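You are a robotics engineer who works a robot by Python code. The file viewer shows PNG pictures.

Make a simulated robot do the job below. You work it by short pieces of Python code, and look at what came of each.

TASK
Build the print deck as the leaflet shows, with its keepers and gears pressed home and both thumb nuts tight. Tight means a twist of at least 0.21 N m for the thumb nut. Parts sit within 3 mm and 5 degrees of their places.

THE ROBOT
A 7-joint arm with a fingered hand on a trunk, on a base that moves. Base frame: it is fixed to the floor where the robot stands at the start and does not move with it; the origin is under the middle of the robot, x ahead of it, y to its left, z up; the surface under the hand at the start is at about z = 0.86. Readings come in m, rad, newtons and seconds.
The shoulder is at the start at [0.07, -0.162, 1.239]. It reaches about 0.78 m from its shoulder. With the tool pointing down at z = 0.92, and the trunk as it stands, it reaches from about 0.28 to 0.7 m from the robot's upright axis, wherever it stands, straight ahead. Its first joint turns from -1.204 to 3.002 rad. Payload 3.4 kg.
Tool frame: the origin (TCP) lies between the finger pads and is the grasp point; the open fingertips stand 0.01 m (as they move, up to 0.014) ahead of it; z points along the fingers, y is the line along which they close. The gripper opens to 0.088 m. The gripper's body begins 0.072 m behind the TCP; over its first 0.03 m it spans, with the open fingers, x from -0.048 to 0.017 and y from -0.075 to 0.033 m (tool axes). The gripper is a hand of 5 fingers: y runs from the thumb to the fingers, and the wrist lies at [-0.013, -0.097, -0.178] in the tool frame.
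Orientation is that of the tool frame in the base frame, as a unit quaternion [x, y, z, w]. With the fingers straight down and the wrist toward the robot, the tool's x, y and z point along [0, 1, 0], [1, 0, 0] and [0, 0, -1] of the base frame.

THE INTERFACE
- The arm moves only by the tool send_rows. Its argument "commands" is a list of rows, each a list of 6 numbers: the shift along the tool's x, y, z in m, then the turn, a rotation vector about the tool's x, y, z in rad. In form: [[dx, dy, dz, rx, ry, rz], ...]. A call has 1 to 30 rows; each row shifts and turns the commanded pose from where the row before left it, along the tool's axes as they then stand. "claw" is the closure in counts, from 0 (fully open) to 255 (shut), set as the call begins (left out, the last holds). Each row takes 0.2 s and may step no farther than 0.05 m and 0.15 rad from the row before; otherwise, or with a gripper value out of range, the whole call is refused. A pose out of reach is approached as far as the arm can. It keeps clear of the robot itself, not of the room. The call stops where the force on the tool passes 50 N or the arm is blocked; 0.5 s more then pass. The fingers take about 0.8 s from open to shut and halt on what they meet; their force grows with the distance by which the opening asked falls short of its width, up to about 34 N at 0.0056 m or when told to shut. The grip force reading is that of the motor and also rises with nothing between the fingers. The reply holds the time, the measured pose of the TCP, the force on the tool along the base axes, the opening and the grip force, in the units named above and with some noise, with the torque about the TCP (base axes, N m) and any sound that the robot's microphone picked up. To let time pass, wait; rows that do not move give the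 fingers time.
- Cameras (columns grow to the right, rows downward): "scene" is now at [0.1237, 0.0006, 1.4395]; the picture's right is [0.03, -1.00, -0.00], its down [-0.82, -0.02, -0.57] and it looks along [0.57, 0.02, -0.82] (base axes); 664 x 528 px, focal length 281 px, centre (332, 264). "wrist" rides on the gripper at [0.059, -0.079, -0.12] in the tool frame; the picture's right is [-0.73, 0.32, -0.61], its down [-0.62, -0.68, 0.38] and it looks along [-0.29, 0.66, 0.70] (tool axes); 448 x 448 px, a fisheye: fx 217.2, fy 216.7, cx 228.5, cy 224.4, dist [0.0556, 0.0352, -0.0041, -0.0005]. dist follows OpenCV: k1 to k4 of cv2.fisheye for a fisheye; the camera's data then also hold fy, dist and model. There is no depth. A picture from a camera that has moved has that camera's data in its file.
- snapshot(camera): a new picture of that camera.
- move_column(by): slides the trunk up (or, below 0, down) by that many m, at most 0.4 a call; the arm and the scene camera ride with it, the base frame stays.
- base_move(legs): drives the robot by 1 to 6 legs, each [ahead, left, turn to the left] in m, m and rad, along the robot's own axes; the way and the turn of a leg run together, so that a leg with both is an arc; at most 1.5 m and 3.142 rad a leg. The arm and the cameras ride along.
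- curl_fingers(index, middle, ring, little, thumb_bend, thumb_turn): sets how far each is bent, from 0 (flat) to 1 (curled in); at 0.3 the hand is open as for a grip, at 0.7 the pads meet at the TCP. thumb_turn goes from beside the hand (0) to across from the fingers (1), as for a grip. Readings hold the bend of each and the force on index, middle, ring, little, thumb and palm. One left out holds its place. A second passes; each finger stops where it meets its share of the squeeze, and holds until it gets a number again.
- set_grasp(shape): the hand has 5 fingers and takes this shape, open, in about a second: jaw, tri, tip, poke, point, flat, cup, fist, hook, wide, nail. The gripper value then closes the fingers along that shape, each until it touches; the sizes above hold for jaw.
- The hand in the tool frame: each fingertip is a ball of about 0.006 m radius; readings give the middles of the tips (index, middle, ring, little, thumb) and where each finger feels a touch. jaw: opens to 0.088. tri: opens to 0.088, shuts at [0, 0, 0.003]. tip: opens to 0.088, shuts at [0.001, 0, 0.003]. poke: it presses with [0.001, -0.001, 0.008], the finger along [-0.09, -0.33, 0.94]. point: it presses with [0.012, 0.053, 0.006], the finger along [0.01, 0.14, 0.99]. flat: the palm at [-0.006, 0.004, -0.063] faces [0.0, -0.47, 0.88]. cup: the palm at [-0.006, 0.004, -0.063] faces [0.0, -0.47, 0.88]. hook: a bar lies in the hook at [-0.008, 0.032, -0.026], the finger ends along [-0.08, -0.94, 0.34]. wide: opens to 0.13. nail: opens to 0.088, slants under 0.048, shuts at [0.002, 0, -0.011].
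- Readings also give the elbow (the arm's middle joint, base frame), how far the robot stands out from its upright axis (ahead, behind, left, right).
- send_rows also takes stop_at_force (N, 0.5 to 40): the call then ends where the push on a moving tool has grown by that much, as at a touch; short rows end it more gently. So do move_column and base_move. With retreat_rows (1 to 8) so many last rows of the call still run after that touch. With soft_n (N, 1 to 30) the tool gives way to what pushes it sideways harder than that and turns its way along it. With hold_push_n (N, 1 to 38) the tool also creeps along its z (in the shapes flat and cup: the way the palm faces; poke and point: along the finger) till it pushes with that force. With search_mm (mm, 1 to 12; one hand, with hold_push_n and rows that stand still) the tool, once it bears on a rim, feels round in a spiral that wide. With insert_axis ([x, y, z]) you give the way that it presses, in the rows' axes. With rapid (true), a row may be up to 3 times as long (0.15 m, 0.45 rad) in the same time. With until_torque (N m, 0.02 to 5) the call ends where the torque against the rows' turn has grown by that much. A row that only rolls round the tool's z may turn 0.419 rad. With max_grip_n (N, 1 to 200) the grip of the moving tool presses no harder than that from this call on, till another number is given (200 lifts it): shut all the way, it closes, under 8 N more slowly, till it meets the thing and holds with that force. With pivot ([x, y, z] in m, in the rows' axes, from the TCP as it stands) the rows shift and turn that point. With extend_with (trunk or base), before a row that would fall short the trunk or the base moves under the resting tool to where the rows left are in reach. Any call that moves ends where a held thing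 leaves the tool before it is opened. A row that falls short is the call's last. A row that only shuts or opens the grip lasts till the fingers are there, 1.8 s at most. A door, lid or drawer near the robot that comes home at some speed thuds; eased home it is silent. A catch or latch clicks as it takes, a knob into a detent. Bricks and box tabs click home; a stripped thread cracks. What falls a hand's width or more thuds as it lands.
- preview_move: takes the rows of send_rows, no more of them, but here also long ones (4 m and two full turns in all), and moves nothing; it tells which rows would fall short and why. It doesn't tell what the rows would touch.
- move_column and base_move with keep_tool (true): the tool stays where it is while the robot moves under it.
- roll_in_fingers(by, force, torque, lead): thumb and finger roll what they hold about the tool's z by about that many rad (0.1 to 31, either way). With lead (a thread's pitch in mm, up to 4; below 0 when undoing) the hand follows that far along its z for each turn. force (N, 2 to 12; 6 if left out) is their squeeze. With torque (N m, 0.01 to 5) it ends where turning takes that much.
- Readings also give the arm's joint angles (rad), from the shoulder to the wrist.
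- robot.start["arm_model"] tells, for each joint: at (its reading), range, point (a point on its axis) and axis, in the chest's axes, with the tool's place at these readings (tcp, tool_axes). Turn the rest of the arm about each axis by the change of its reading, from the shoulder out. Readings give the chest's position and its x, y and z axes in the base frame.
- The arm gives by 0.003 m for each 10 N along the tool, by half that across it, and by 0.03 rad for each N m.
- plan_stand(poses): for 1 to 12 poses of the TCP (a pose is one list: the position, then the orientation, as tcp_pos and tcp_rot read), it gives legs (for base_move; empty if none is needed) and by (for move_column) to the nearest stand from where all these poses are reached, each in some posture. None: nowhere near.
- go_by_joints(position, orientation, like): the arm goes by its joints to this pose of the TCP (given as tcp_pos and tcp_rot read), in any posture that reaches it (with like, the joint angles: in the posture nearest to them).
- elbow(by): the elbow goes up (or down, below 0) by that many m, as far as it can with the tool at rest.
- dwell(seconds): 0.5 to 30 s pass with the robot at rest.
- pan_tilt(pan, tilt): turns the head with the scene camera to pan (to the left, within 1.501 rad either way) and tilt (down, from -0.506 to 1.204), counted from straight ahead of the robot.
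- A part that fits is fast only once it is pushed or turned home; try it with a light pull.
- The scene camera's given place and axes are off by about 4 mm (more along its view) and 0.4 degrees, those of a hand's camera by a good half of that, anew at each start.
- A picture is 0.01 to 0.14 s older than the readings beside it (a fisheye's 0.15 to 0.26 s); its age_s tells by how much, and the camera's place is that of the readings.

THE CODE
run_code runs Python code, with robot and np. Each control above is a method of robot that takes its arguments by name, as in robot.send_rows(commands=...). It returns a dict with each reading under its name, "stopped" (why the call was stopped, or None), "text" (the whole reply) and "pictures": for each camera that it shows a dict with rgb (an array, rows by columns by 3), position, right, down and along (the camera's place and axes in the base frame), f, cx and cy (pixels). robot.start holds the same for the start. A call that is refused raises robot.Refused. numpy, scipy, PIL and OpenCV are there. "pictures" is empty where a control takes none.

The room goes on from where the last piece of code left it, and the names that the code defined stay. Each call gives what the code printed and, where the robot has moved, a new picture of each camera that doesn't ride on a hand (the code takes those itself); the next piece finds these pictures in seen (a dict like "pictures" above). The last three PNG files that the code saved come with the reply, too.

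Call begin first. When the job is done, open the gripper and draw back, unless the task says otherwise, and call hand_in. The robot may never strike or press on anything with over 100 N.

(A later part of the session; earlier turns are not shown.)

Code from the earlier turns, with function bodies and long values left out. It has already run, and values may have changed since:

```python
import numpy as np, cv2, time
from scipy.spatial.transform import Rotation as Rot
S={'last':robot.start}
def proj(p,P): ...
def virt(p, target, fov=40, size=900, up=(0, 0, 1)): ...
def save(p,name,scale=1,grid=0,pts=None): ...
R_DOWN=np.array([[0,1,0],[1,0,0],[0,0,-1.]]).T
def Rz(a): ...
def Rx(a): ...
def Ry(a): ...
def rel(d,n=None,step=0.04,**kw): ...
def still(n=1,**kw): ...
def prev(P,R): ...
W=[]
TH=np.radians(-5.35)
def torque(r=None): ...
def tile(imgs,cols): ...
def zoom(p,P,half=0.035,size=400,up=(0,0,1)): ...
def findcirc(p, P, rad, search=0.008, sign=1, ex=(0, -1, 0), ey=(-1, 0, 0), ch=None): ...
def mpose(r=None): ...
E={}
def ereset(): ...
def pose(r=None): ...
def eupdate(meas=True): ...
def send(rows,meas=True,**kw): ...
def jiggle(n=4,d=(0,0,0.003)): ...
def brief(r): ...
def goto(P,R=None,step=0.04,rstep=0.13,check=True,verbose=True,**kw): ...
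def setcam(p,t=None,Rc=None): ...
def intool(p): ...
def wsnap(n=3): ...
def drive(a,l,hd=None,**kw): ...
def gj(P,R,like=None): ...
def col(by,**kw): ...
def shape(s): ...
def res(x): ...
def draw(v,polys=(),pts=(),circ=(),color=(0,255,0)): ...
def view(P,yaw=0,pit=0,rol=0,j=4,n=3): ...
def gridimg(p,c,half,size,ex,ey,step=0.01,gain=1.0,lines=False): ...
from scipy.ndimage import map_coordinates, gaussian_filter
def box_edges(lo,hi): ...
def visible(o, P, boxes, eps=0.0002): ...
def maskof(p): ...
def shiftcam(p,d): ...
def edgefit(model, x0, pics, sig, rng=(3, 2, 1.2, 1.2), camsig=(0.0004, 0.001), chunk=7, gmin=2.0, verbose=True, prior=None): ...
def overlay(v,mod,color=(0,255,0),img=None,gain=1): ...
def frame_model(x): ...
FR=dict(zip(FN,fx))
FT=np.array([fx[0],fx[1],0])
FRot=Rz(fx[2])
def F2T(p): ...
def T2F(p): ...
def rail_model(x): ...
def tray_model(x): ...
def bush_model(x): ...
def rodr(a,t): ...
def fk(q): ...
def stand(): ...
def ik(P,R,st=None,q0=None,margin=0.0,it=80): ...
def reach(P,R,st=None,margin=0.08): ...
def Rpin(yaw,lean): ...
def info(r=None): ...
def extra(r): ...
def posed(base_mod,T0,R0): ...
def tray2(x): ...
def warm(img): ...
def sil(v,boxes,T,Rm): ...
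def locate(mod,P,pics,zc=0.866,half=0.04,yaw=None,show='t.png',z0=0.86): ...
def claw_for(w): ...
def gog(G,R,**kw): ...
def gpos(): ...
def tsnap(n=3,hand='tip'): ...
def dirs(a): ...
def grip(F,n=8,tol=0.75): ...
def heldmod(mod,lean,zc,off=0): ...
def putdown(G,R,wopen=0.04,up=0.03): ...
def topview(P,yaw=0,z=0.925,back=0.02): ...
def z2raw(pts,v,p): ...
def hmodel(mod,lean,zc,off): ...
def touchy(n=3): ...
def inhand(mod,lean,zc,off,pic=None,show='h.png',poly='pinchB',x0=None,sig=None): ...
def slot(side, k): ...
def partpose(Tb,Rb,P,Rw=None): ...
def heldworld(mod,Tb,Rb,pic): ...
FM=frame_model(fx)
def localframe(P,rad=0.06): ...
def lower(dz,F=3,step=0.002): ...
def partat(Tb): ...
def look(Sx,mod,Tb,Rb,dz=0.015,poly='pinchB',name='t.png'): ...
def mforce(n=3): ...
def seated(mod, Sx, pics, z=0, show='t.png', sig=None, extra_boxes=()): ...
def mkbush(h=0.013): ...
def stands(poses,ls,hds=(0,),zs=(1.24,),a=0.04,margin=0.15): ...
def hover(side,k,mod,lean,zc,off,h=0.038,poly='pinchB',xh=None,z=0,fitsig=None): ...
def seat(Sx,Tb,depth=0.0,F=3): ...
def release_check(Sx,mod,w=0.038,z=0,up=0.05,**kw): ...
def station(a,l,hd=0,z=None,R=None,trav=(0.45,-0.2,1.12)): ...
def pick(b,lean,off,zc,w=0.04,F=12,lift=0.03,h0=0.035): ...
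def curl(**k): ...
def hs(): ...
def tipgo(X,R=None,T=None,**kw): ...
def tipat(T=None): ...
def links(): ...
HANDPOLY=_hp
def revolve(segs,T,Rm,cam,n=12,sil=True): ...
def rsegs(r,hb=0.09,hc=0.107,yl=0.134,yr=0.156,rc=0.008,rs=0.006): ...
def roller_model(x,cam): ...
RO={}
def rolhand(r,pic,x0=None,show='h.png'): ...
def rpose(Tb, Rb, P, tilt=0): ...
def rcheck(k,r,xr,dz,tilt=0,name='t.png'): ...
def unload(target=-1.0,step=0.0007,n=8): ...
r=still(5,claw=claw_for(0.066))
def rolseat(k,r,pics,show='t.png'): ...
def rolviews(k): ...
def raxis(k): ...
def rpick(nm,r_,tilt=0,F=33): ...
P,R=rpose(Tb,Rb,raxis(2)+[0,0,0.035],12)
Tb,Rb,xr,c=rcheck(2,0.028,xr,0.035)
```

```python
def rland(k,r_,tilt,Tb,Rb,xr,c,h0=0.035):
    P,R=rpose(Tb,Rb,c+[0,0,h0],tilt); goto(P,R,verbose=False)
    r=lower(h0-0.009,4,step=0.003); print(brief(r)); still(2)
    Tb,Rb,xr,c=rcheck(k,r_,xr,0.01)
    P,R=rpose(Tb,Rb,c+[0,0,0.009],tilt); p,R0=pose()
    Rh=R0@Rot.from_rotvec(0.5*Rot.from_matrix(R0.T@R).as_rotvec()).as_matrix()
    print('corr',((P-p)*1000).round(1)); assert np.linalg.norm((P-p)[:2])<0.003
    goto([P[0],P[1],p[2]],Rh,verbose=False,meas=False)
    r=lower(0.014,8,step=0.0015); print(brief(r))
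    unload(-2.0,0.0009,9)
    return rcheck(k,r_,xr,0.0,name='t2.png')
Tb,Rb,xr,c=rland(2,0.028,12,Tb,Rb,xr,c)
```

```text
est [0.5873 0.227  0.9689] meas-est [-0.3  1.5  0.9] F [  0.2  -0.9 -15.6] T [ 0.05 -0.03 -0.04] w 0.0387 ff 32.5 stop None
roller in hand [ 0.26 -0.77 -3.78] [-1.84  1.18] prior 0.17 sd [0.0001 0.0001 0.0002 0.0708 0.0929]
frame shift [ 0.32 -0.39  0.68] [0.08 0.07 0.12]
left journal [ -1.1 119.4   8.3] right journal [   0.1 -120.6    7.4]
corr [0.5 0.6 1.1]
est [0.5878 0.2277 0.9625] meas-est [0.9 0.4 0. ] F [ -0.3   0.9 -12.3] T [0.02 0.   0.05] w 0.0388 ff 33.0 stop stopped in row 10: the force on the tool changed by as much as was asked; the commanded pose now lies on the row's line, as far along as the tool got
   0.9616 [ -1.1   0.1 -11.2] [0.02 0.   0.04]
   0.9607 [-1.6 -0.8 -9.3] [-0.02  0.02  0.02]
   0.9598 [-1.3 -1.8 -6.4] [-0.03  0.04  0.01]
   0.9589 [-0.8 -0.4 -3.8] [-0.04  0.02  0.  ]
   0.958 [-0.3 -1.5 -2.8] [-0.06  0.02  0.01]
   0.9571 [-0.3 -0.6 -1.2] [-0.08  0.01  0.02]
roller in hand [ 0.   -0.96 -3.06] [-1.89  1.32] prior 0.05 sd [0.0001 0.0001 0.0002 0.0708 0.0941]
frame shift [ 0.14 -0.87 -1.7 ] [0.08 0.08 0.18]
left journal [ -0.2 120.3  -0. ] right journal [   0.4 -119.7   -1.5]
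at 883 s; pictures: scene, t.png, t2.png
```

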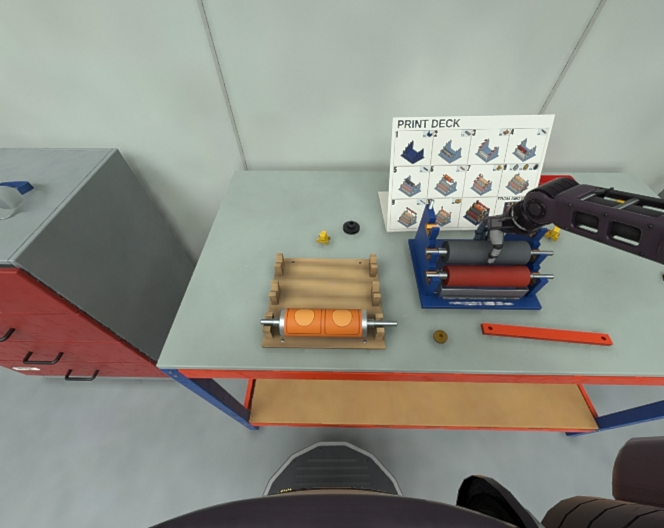

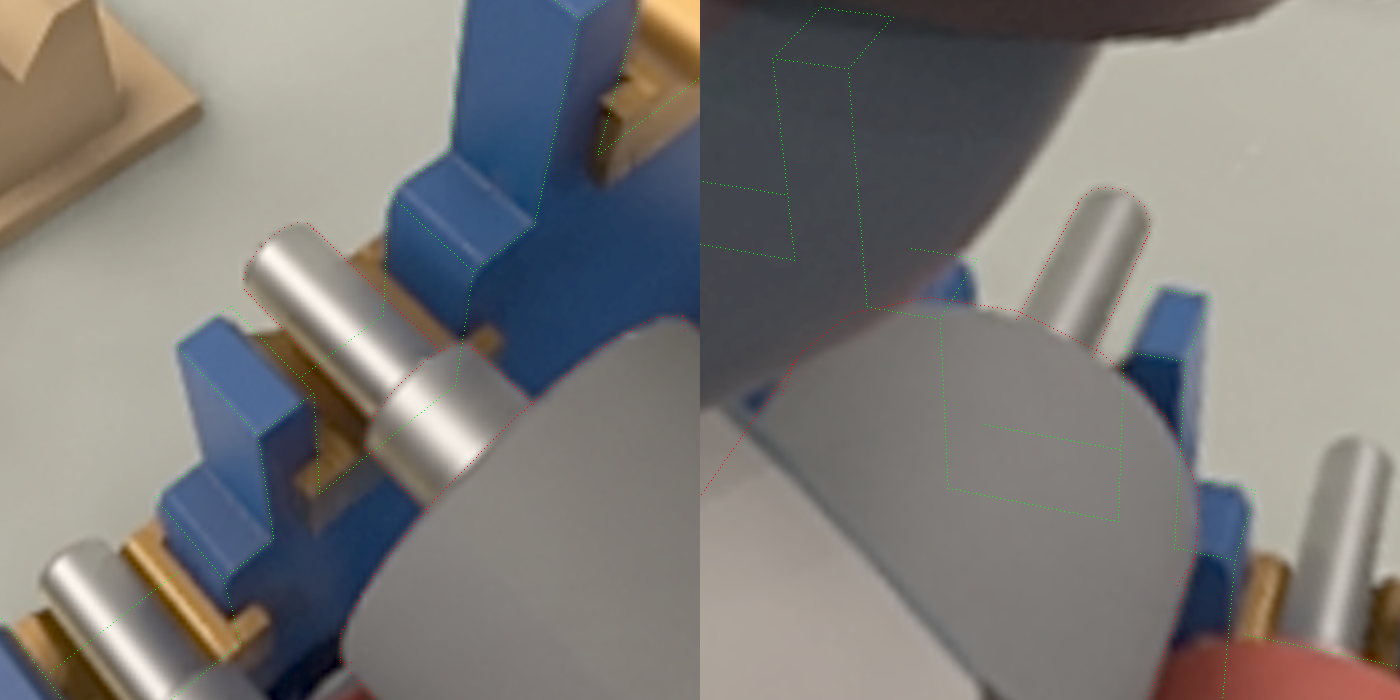

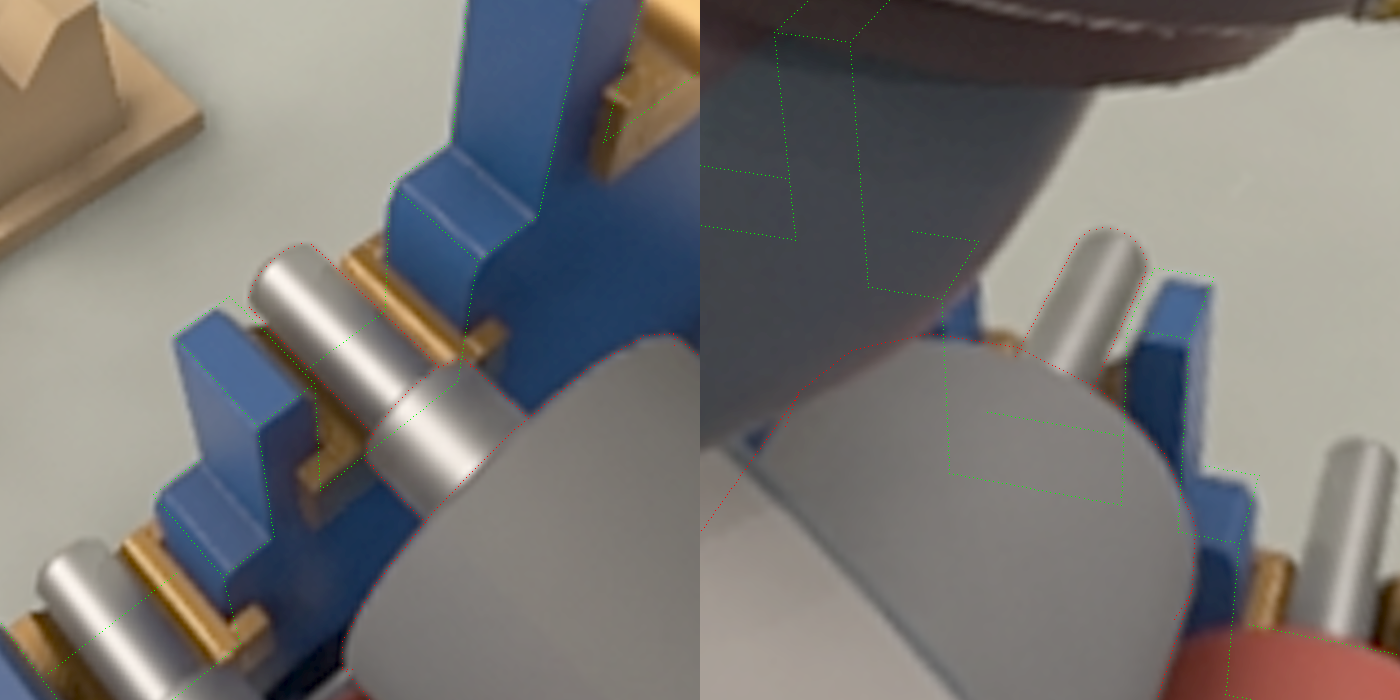

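```python
E['F0']=0
r=still(5,claw=claw_for(0.070)); print(info(r),extra(r))
rel(-pose()[1][:,2]*0.07,n=7); goto([0.6,0.227,1.06],R_DOWN,verbose=False); shape('fist')
x=rolseat(2,0.028,rolviews(2))
```

```text
[pose filter reset: off by [0.0005 0.0001 0.0045] [0.003 0.003 0.004] ]
est [0.5883 0.2277 0.9616] meas-est [0. 0. 0.] F [ 0.3 -0.9  0.5] T [-0.01 -0.02 -0.01] w 0.0704 ff 0.1 stop None
   tips [[0.0057, 0.0407, 0.003], [-0.0088, 0.0414, 0.0028], [0.0005, -0.0415, 0.0032]]
   ff [0.0, 0.1, 0.1, 0.0, 0.0, 0.0] touch None mean force: [0.27, -0.02, -2.14]
  [pose filter reset: off by [-0.0008  0.0013 -0.0056] [-0.002 -0.004 -0.002] ]
 frame shift [ 0.3  0.1 -1.3]
 frame shift [-0.1 -1.   0.3]
roller 2 d [0.5 0.3 1.1] yaw,roll [0.   0.28] journal z L,R 1.7 0.5
at 900 s; pictures: scene, t.png
```

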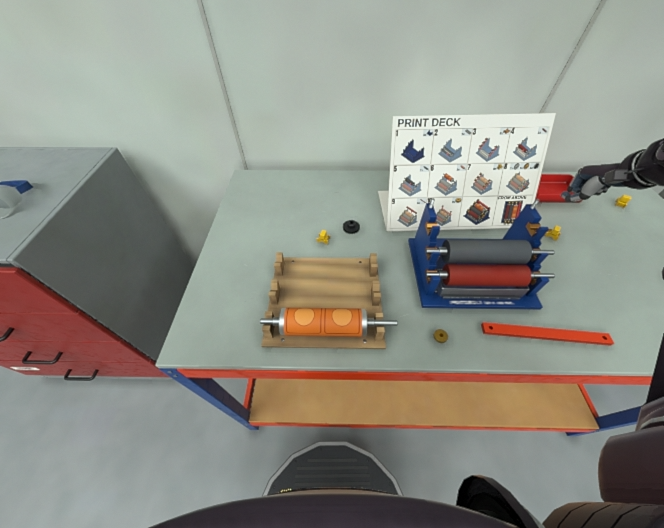

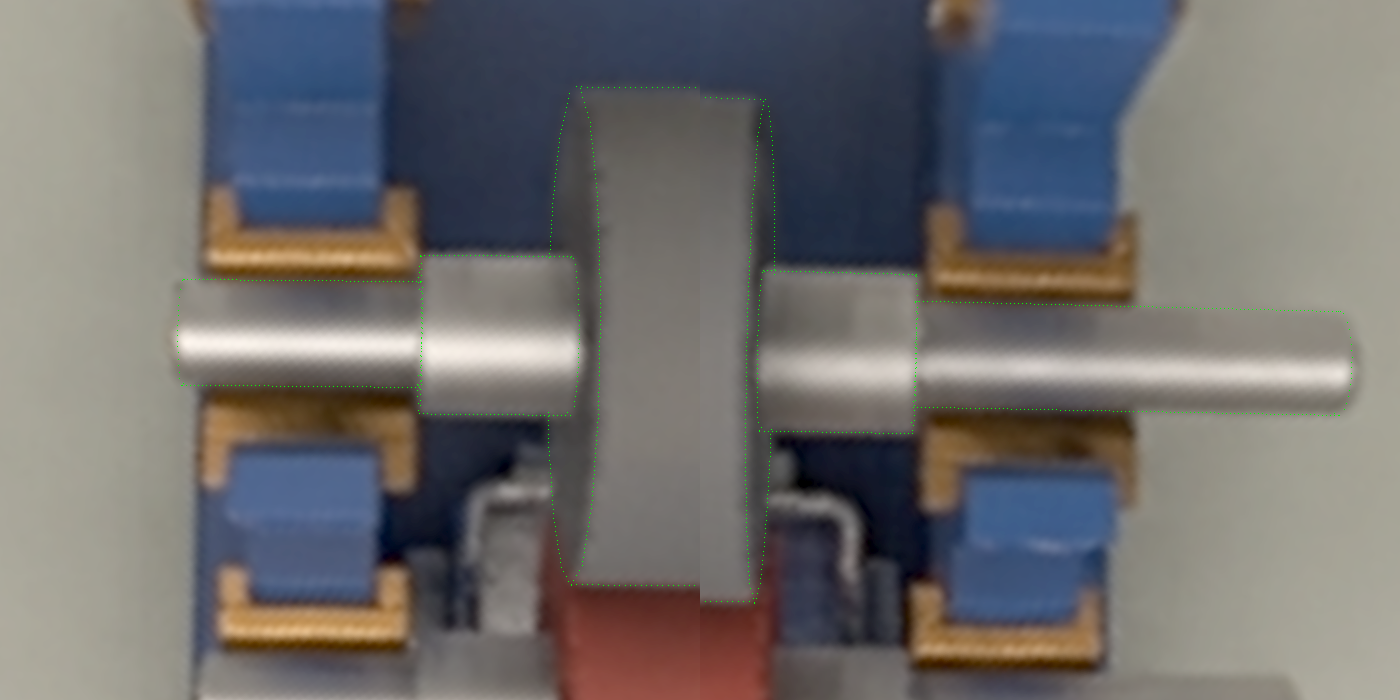

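```python
goto([0.55,0.25,1.09],R_DOWN,verbose=False); goto([0.50,0.55,1.08],R_DOWN,verbose=False)
x=RO['orange']; Rg=Rz(x[3])@Ry(12)@R_DOWN
print(prev([x[0],x[1],1.06],Rg)[:300]); print(prev([x[0],x[1],0.906],Rg)[:300]); links()
```

```text
every row is in reach
fingertips at the last pose, as now bent (base frame): [[0.493, 0.56, 1.109], [0.491, 0.547, 1.108], [0.489, 0.534, 1.114], [0.488, 0.524, 1.117], [0.507, 0.571, 1.073]]
every row is in reach
fingertips at the last pose, as now bent (base frame): [[0.493, 0.56, 0.955], [0.491, 0.547, 0.954], [0.488, 0.534, 0.96], [0.488, 0.524, 0.963], [0.507, 0.571, 0.919]]
elbow [0.366 0.297 1.362] wrist [0.402 0.536 1.26 ] q [2.021, 0.492, -2.056, 2.166, 1.079, -1.222, 1.817] chest z 1.25
at 905 s; pictures: scene
```

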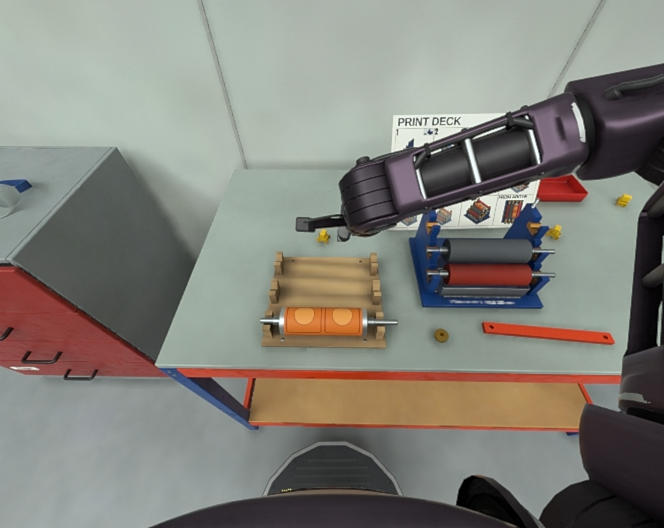

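```python
Tb,Rb,xr=rpick('orange',0.0298,12); print(info())
```

```text
goto est [0.4353 0.599  1.0601] meas-est [-1.1  0.1  0.9] F [ 0.2 -0.4  1.1] T [ 0.    0.06 -0.01] w 0.0001 ff 0.0 stop None
est [0.4354 0.599  0.9061] meas-est [-1.1  1.2 -1.4] F [ 0.2 -0.4  0.6] T [0.   0.   0.03] w 0.0765 ff 0.0 stop None
   tips [[0.0056, 0.0443, 0.0043], [-0.0091, 0.0433, 0.0028], [-0.0002, -0.0446, 0.0029]]
   ff [0.1, 0.0, 0.1, 0.0, 0.0, 0.0] touch None
est [0.4354 0.599  0.9061] meas-est [-0.9  1.1 -1.5] F [0.6 1.1 0.1] T [0.02 0.05 0.18] w 0.0411 ff 33.2 stop None
   tips [[0.0046, 0.032, 0.0025], [-0.0093, 0.0326, 0.0032], [0.0, -0.0328, 0.0026]]
   ff [17.1, 9.3, 4.5, 2.8, 32.7, 0.0] touch [[0.0045, 0.0286, 0.0032], [-0.0087, 0.0285, 0.0018], [-0.0233, 0.0296, 0.0001], [-0.0359, 0.0286, -0.0088], [0.0002, -0.0292, 0.0024]] mean force: [0.25, 0.06, -0.19]
[ -0.7772  -0.1732 -10.32  ] [ 0.0109 -0.009   0.11  ]
[  0.0563   0.2564 -12.13  ] est [0.4354 0.599  0.9231] meas-est [-0.9  0.1 -1.4] F [ -0.6  -0.6 -12.3] T [ 0.01  0.01 -0.04] w 0.0404 ff 33.1 stop None
   tips [[0.0041, 0.0313, 0.0023], [-0.0093, 0.0326, 0.0032], [0.0008, -0.0307, 0.0033]]
   ff [18.3, 9.7, 4.8, 2.4, 32.6, 0.1] touch [[0.0043, 0.0293, 0.0024], [-0.0093, 0.0291, 0.0031], [-0.0234, 0.0293, -0.0003], [-0.0362, 0.0269, -0.0088], [0.0014, -0.0289, 0.0015]]
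roller in hand [ 0.99 -0.64 -0.95] [-0.75  0.2 ] prior 0.15 sd [0.0001 0.0001 0.0002 0.1301 0.1522]
roller in hand [ 0.75 -1.29 -1.2 ] [-0.24  1.31] prior 0.15 sd [0.0001 0.0001 0.0002 0.0847 0.1241]
est [0.4353 0.5988 1.043 ] meas-est [-0.  -1.7 -1.4] F [ -0.    0.1 -12.2] T [ 0.    0.   -0.03] w 0.0405 ff 32.6 stop None
   tips [[0.0041, 0.0313, 0.0023], [-0.0093, 0.0326, 0.0032], [-0.0014, -0.0316, 0.0033]]
   ff [17.7, 9.6, 4.6, 2.8, 32.0, 0.1] touch [[0.0033, 0.0286, 0.0027], [-0.0094, 0.029, 0.0031], [-0.0242, 0.029, -0.0005], [-0.0356, 0.0261, -0.0089], [-0.0008, -0.0285, 0.0023]]
at 925 s; pictures: scene, h.png
```

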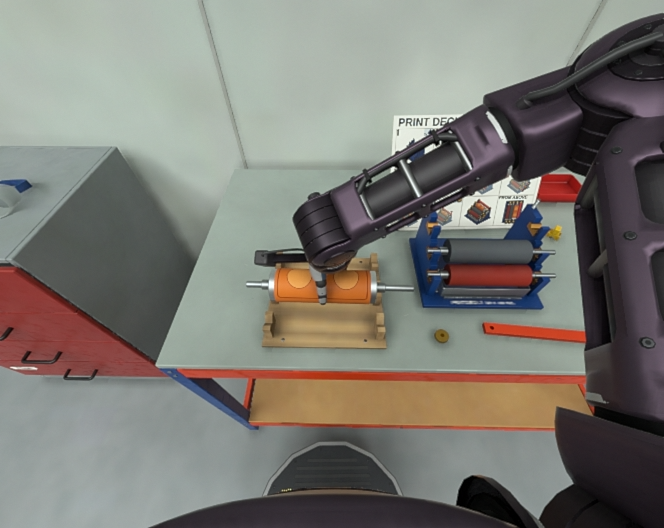

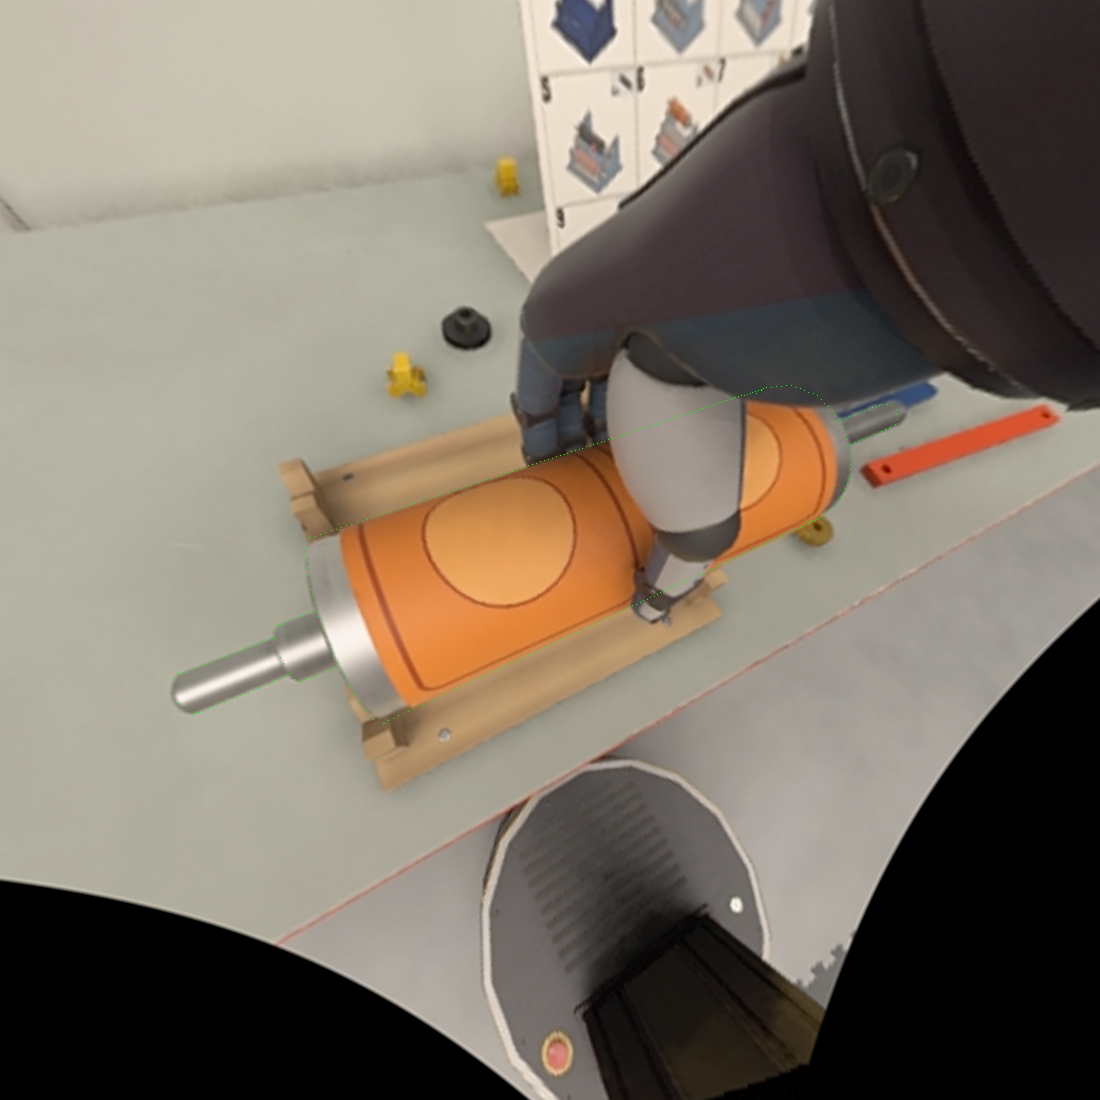

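```python
P,R=rpose(Tb,Rb,raxis(3)+[0,0,0.035],12)
print(prev(P-[0,0,0.036],R)[:200]); print(prev(P+[0,0,0.04],R)[:200])
goto([0.52,0.55,1.07],R,step=0.015); goto([0.56,P[1],1.07],R,step=0.015); goto([P[0],P[1],1.06],R,step=0.012); goto(P,R,step=0.01); jiggle(4)
Tb,Rb,xr,c=rcheck(3,0.0298,xr,0.035); links()
```

```text
every row is in reach
fingertips at the last pose, as now bent (base frame): [[0.682, 0.169, 0.981], [0.68, 0.156, 0.982], [0.681, 0.141, 0.985], [0.679, 0.129, 0.995], [0.62, 0.17, 0.995]]
every row is in reach
fingertips at the last pose, as now bent (base frame): [[0.682, 0.169, 1.057], [0.681, 0.156, 1.058], [0.681, 0.141, 1.061], [0.679, 0.129, 1.071], [0.62, 0.17, 1.071]]
goto est [0.5199 0.55   1.07  ] meas-est [-0.8  0.2  0.3] F [ -0.4   0.5 -12.6] T [-0.01  0.02  0.01] w 0.0402 ff 33.6 stop None
goto est [0.5601 0.2281 1.0698] meas-est [ 0.4  0.3 -1.3] F [ -0.1   0.3 -12.6] T [ 0.05 -0.01  0.  ] w 0.0401 ff 32.9 stop None
goto est [0.6326 0.2281 1.0598] meas-est [ 0.1  0.4 -1.6] F [ -0.6  -0.4 -12. ] T [-0.02  0.01  0.04] w 0.0401 ff 33.1 stop None
goto est [0.6326 0.228  1.0285] meas-est [ 0.1 -0.3 -0.5] F [ -0.6  -0.2 -12.2] T [ 0.03 -0.02 -0.02] w 0.0401 ff 33.5 stop None
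roller in hand [ 0.48 -0.92 -0.54] [-1.01  0.82] prior 0.17 sd [0.0002 0.0002 0.0003 0.1426 0.1496]
frame shift [0.16 0.72 1.54] [0.09 0.08 0.2 ]
left journal [  1.2 119.5  33.1] right journal [  -1.3 -120.5   34.8]
elbow [0.316 0.191 1.278] wrist [0.572 0.216 1.227] q [1.766, 0.904, -2.028, 1.159, 1.674, -0.925, 0.267] chest z 1.249
at 938 s; pictures: scene, t.png
```

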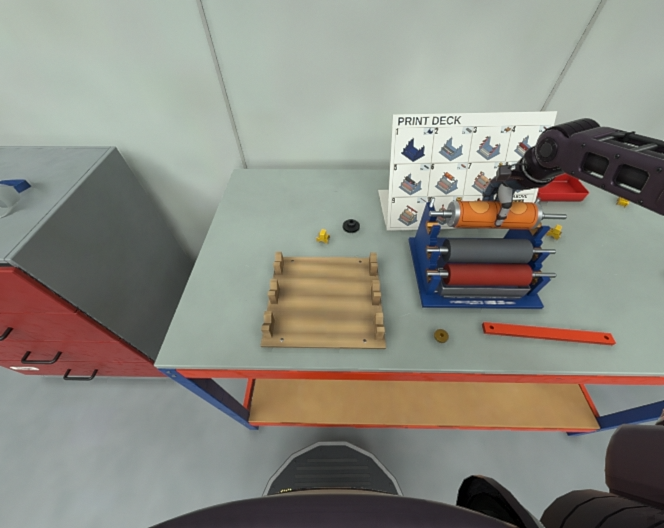

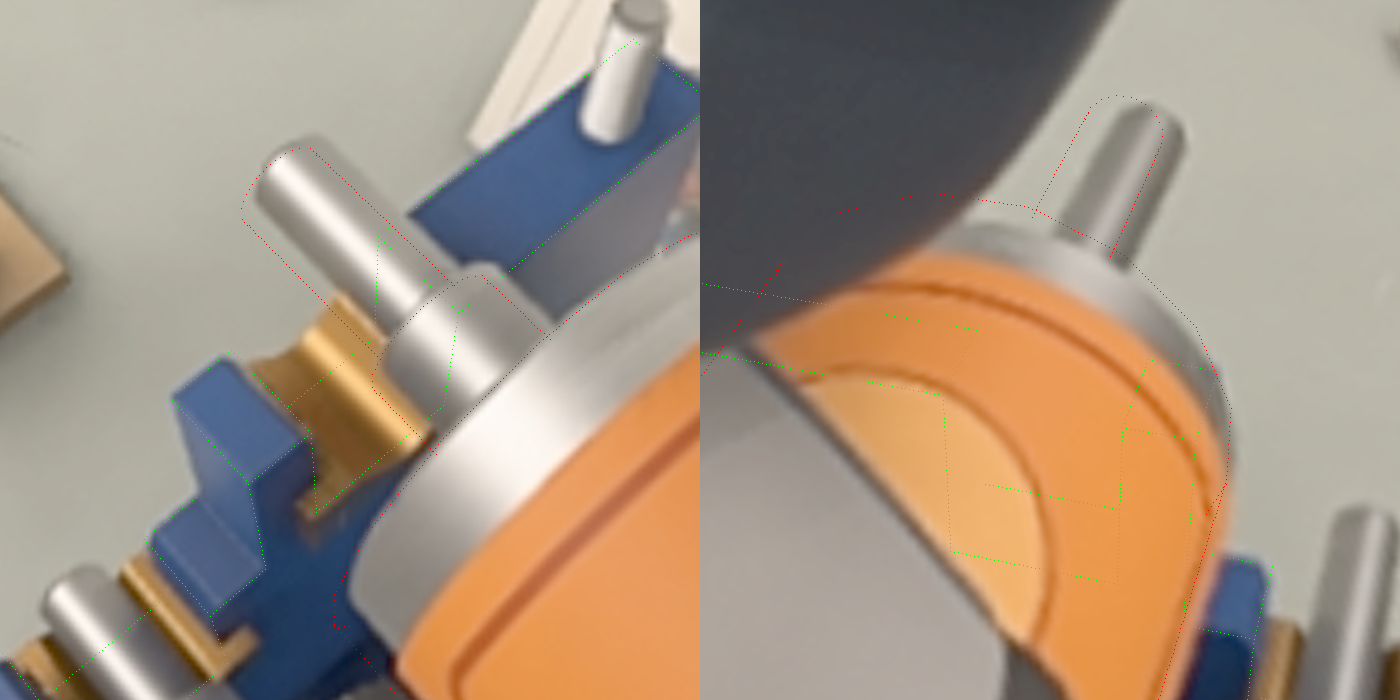

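```python
def edgescore(mod,p):
    Ed,boxes,T,Rm=mod; im=gaussian_filter(np.sqrt(p['rgb'].astype(float)*128),(0.5,0.5,0)); ms=maskof(p); o=Rm.T@(p['position']-T); tot=0
    for A,B in np.array(Ed):
        a,b=proj(p,np.array([A,B])@Rm.T+T); L=np.linalg.norm(a-b)
        if L<1: continue
        n=int(min(60,max(2,L))); Pl=A+np.linspace(0.1,0.9,n)[:,None]*(B-A); uv=proj(p,Pl@Rm.T+T); tv=np.gradient(uv,axis=0); nn=np.stack([-tv[:,1],tv[:,0]],1); nn/=np.linalg.norm(nn,axis=1)[:,None]+1e-9
        ui=np.clip(np.round(uv).astype(int),0,447); ok=visible(o,Pl,boxes)&(ms[ui[:,1],ui[:,0]]>0)
        if not ok.any(): continue
        s=lambda q:np.stack([map_coordinates(im[...,ch],[q[:,1],q[:,0]],order=1) for ch in range(3)],1)
        g=np.linalg.norm(s(uv[ok]+0.6*nn[ok])-s(uv[ok]-0.6*nn[ok]),axis=1); tot+=np.sqrt(g).sum()*min(L,60)/n
    return tot
def rolhand(r,pic,x0=None,show='h.png'):
    segs=rsegs(r,0.0897,0.1068,0.1337,0.1558,0.009,0.006); c=intool(pic); c['hand']=HANDPOLY['jawR']
    def m(x,cam): return revolve(segs,R_DOWN.T@x[:3],R_DOWN.T@Rz(x[3])@Rx(x[4]),cam,n=16)
    m.percam=True
    t=S['last']['touch']; pr=np.array([(np.mean([t[0][1],t[1][1]])+t[4][1])/2,0,-0.0015,0,0])
    x0=pr if x0 is None else x0; best=None
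    for dy in (0,-1,1):
        for dr in (0,-1,1):
            xs=x0+[0,0,0,dy,dr]
            x,_,sd=edgefit(m,xs,[c],[0.0005,0.002,0.002,2,2],rng=(2.5,1.5,1.2),camsig=None,prior=pr,verbose=False); sc=edgescore(m(x,c['position']),c)
            if best is None or sc>best[0]: best=(sc,x)
    x=best[1]
    print('roller in hand',(x[:3]*1000).round(2),x[3:].round(2),'prior',(pr[0]*1000).round(2),'score',round(best[0]))
    if show: save(overlay(virt(c,[0.02,0,0],105,1100,up=(0,0,-1)),m(x,c['position']),gain=1.3),show)
    _,_,T,Rm=m(x,c['position']); return T,Rm,x
Tb,Rb,xr,c=rcheck(3,0.0298,xr,0.035)
```

```text
roller in hand [ 0.86 -0.44 -1.97] [-1.9   1.77] prior 0.17 score 2209
frame shift [0.16 0.71 1.55] [0.09 0.09 0.22]
left journal [  3.5 119.9  33.2] right journal [  -3.4 -120.    31.8]
at 938 s; pictures: t.png
```

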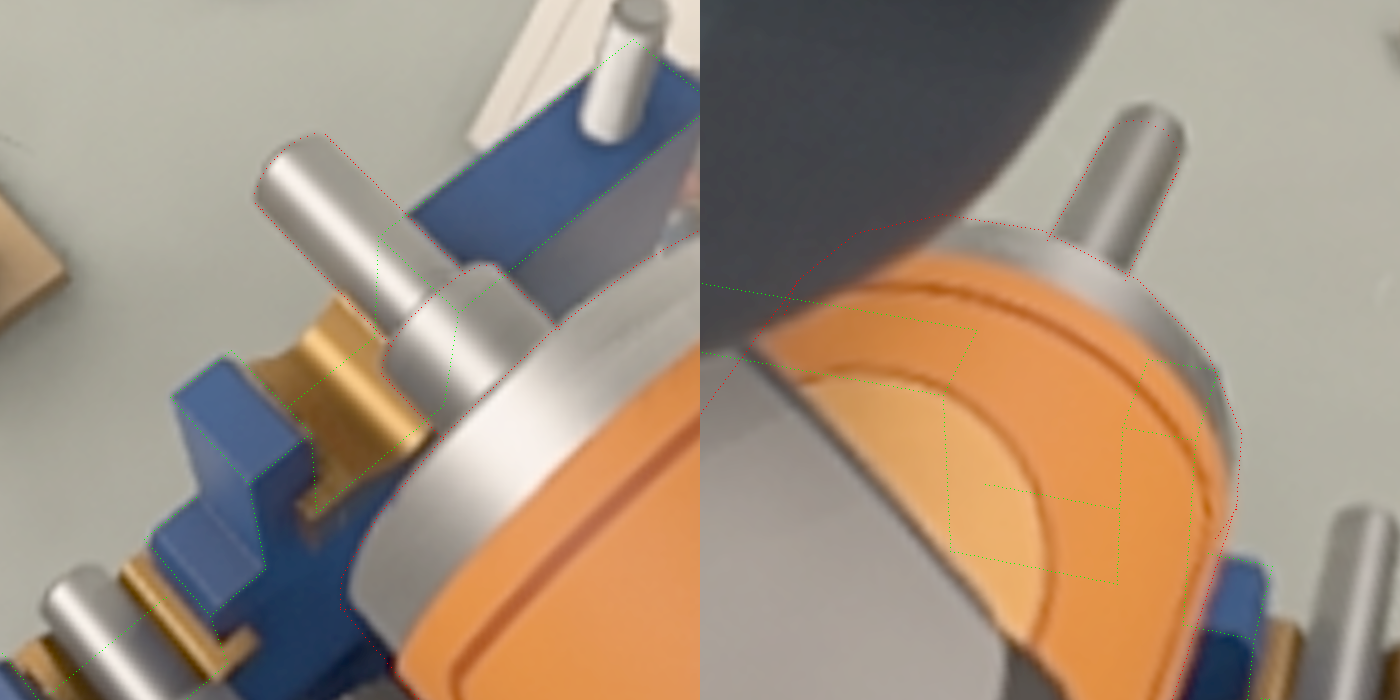

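```python
Tb,Rb,xr,c=rland(3,0.0298,12,Tb,Rb,xr,c)
```

```text
est [0.6329 0.2278 1.0049] meas-est [ 0.7 -0.6  0.6] F [ -0.6   0.3 -11.8] T [-0.03  0.01  0.02] w 0.0401 ff 32.8 stop None
roller in hand [ 0.41  0.11 -1.8 ] [-1.44  1.79] prior -0.4 score 2295
frame shift [-0.46 -0.31  1.37] [0.08 0.07 0.15]
left journal [ -0.5 121.4   9.6] right journal [   1.  -118.6    9.2]
corr [-0.3 -1.4 -0.4]
est [0.6326 0.2264 0.995 ] meas-est [1.1 0.2 0. ] F [ 0.5  0.  -8.8] T [-0.    0.02  0.1 ] w 0.04 ff 33.3 stop stopped in row 10: the force on the tool changed by as much as was asked; the commanded pose now lies on the row's line, as far along as the tool got
   0.9941 [ 0.4 -0.3 -8.2] [-0.02  0.04  0.08]
   0.9932 [ 1.   0.3 -6.5] [0.01 0.01 0.05]
   0.9923 [ 0.9 -0.1 -3.5] [-0.03 -0.02  0.05]
   0.9914 [ 0.7  0.3 -1.7] [-0.07  0.07  0.11]
roller in hand [ 0.12 -0.16 -0.96] [-1.43  2.41] prior -0.83 score 2271
frame shift [-0.58  0.13 -0.17] [0.08 0.08 0.14]
left journal [ -0.8 119.3  -0.1] right journal [   0.8 -120.7   -3.1]
at 949 s; pictures: scene, t.png, t2.png
```

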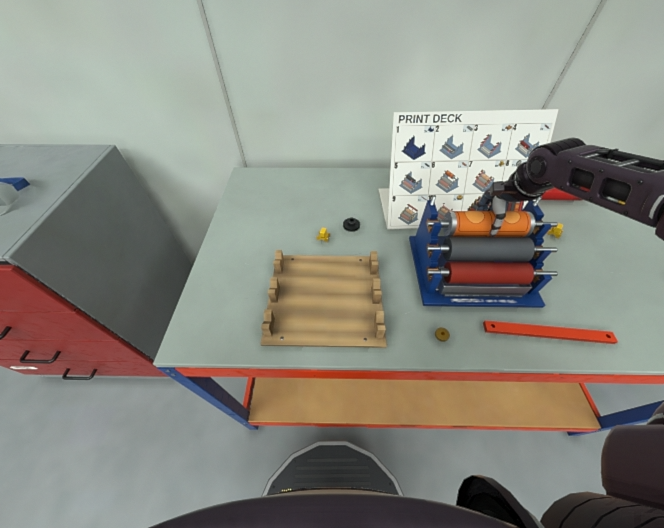

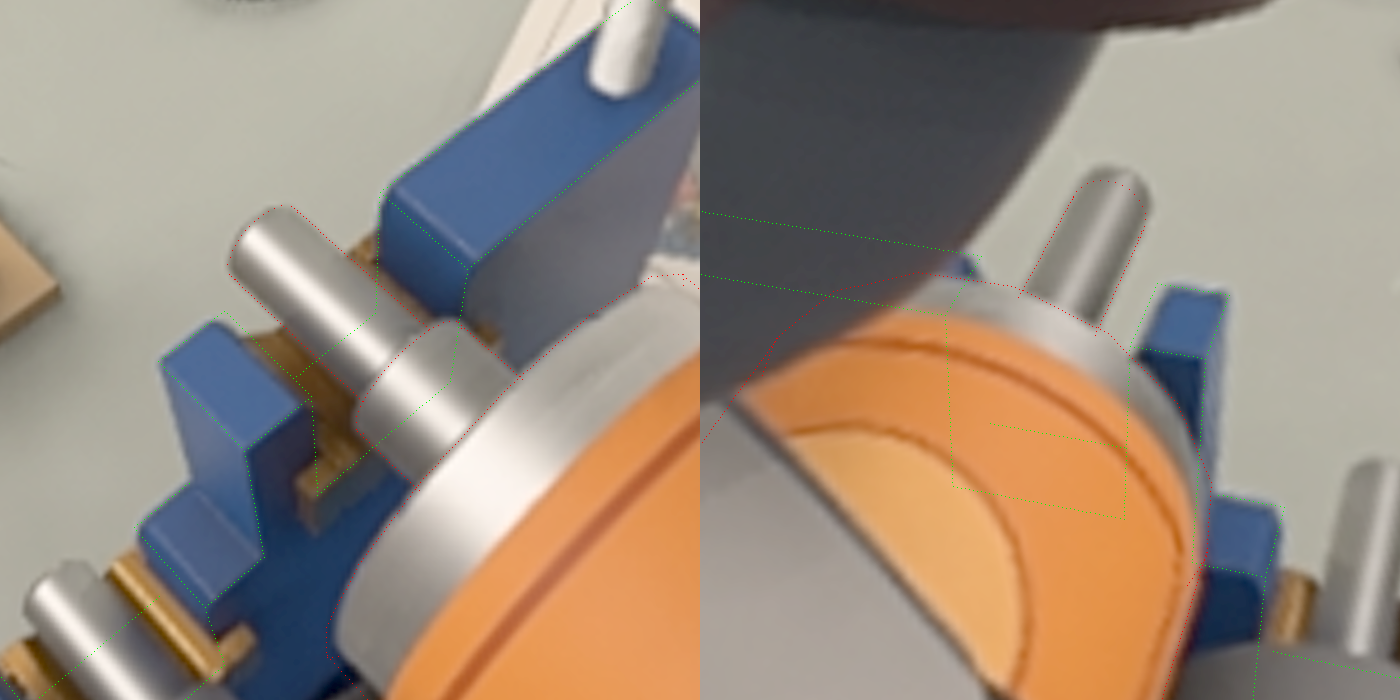

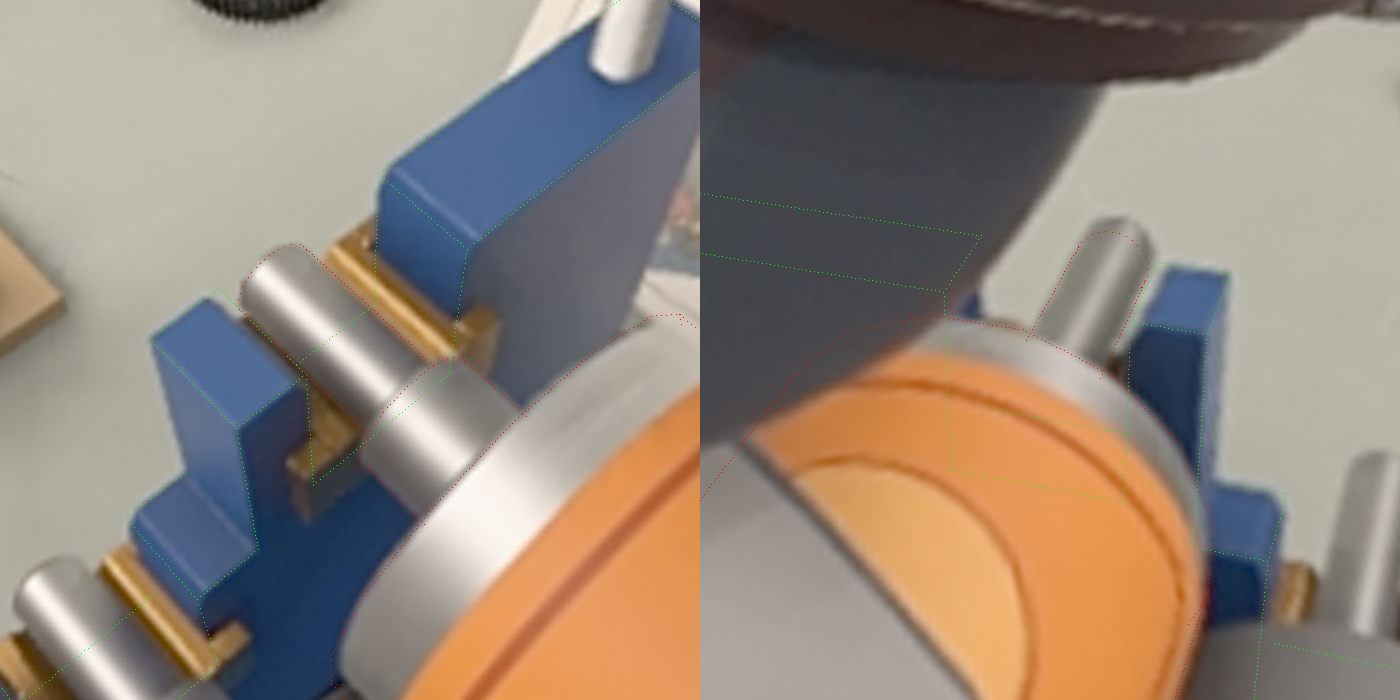

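```python
E['F0']=0
r=still(5,claw=claw_for(0.074)); print(info(r),extra(r))
rel(-pose()[1][:,2]*0.07,n=7); goto([0.63,0.227,1.09],R_DOWN,verbose=False); shape('fist'); ereset(); jiggle(4)
tv=rolviews(3); x=rolseat(3,0.0298,tv)
goto([0.55,0.2,1.1],R_DOWN,verbose=False)
drive(0.035,0.2,TH)
goto([0.55,-0.03,1.08],Rpin(70,0),verbose=False)
sv=[view([0.60,-0.03,0.92],75,0),view([0.56,-0.02,0.93],55,0)]
save(tile([gridimg(c,[0.59,0.0715,0.96],(0.085,0.07),760,(1,0,0),(0,0,-1),gain=1.5) for c in sv],2),'t2.png')
for k in (1,2,3):
    for c in sv:
        P=raxis(k)+FRot@[0,-0.1558,0]
        X,rr,q=findcirc(c,P,0.0055,search=0.003,sign=-1,ex=(1,0,0),ey=(0,0,-1)); print(k,((X-P)*1000).round(1),round(rr,4),round(q,1))
```

```text
est [0.6327 0.2263 0.992 ] meas-est [ 0.3 -0.2  2.2] F [-0.2 -0.6  0.7] T [-0.01  0.02 -0.03] w 0.0737 ff 0.0 stop None
   tips [[0.0044, 0.0428, 0.0046], [-0.0083, 0.0427, 0.0035], [0.0, -0.044, 0.0024]]
   ff [0.0, 0.0, 0.0, 0.0, 0.0, 0.0] touch None mean force: [0.43, -0.15, -1.54]
Traceback (most recent call last):
  File "code105", line 5, in <module>
    tv=rolviews(3); x=rolseat(3,0.0298,tv)
  File "code95", line 26, in rolviews
    return [view([c[0]+0.05,c[1]+0.108-0.055,z]),view([c[0]+0.05,c[1]-0.108-0.055,z])]
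                                                 ~~~~^^^^^^^^^^^^^^^^^^^^^^^^^^^^^^^^
  File "code29", line 3, in view
    goto(P,Rz(yaw)@Ry(pit)@Rx(rol)@R_DOWN,verbose=False); jiggle(j); return wsnap(n)
    ~~~~^^^^^^^^^^^^^^^^^^^^^^^^^^^^^^^^^^^^^^^^^^^^^^^^
RuntimeError: NOT IN REACH: would fall short: row 5, 6 (row 5: the arm is stretched; short by 0.02 m and 0.0 rad; no clear posture reaches the last pose from here; it does with the base 0.1 m ahead and 0.0 to the left; it does with the tool turned by [-0.401, -0.332, 0.0] rad about the base axes; with extend_with the robot looks for a place from which the rows are in reach)
at 964 s; pictures: scene
```

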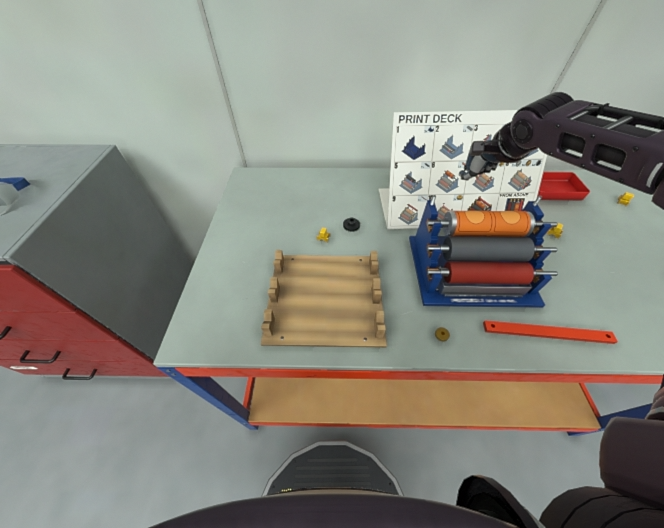

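```python
tvL=W[-1]
goto([0.6,0.44,1.08],R_DOWN,verbose=False)
svL=[]
try: svL.append(view([0.52,0.45,0.97],-45,0)); svL.append(view([0.60,0.50,0.95],-45,0))
except RuntimeError as e: print(e)
goto([0.52,0.44,1.1],verbose=False); goto([0.50,0.4,1.11],R_DOWN,verbose=False)
drive(0.035,0.2,TH)
c3=raxis(3); tvR=view([c3[0]+0.05,c3[1]-0.108-0.055,1.07])
x=rolseat(3,0.0298,[tvL,tvR])
goto([0.58,-0.03,1.08],Rpin(70,0),verbose=False)
sv=[view([0.60,-0.03,0.92],75,0),view([0.56,-0.02,0.93],55,0)]
save(tile([gridimg(c,[0.59,0.0715,0.96],(0.085,0.07),700,(1,0,0),(0,0,-1),gain=1.5) for c in sv]+[gridimg(c,[0.59,0.361,0.96],(0.085,0.07),700,(1,0,0),(0,0,-1),gain=1.5) for c in svL],2),'t2.png')
```

```text
drive None a,l,hd 0.0386 0.2051 -4.64 est [0.5045 0.0224 1.1086] meas-est [0. 0. 0.] F [-0.7  0.8  0.3] T [0.04 0.01 0.01] w 0.0806 ff 0.1 stop None
 frame shift [ 0.6 -0.7 -0.9]
 frame shift [-0.4 -0.7  0.9]
roller 3 d [-0.2  0.4 -1.2] yaw,roll [-0.06  0.16] journal z L,R -0.9 -1.6
at 993 s; pictures: scene, t.png, t2.png
```

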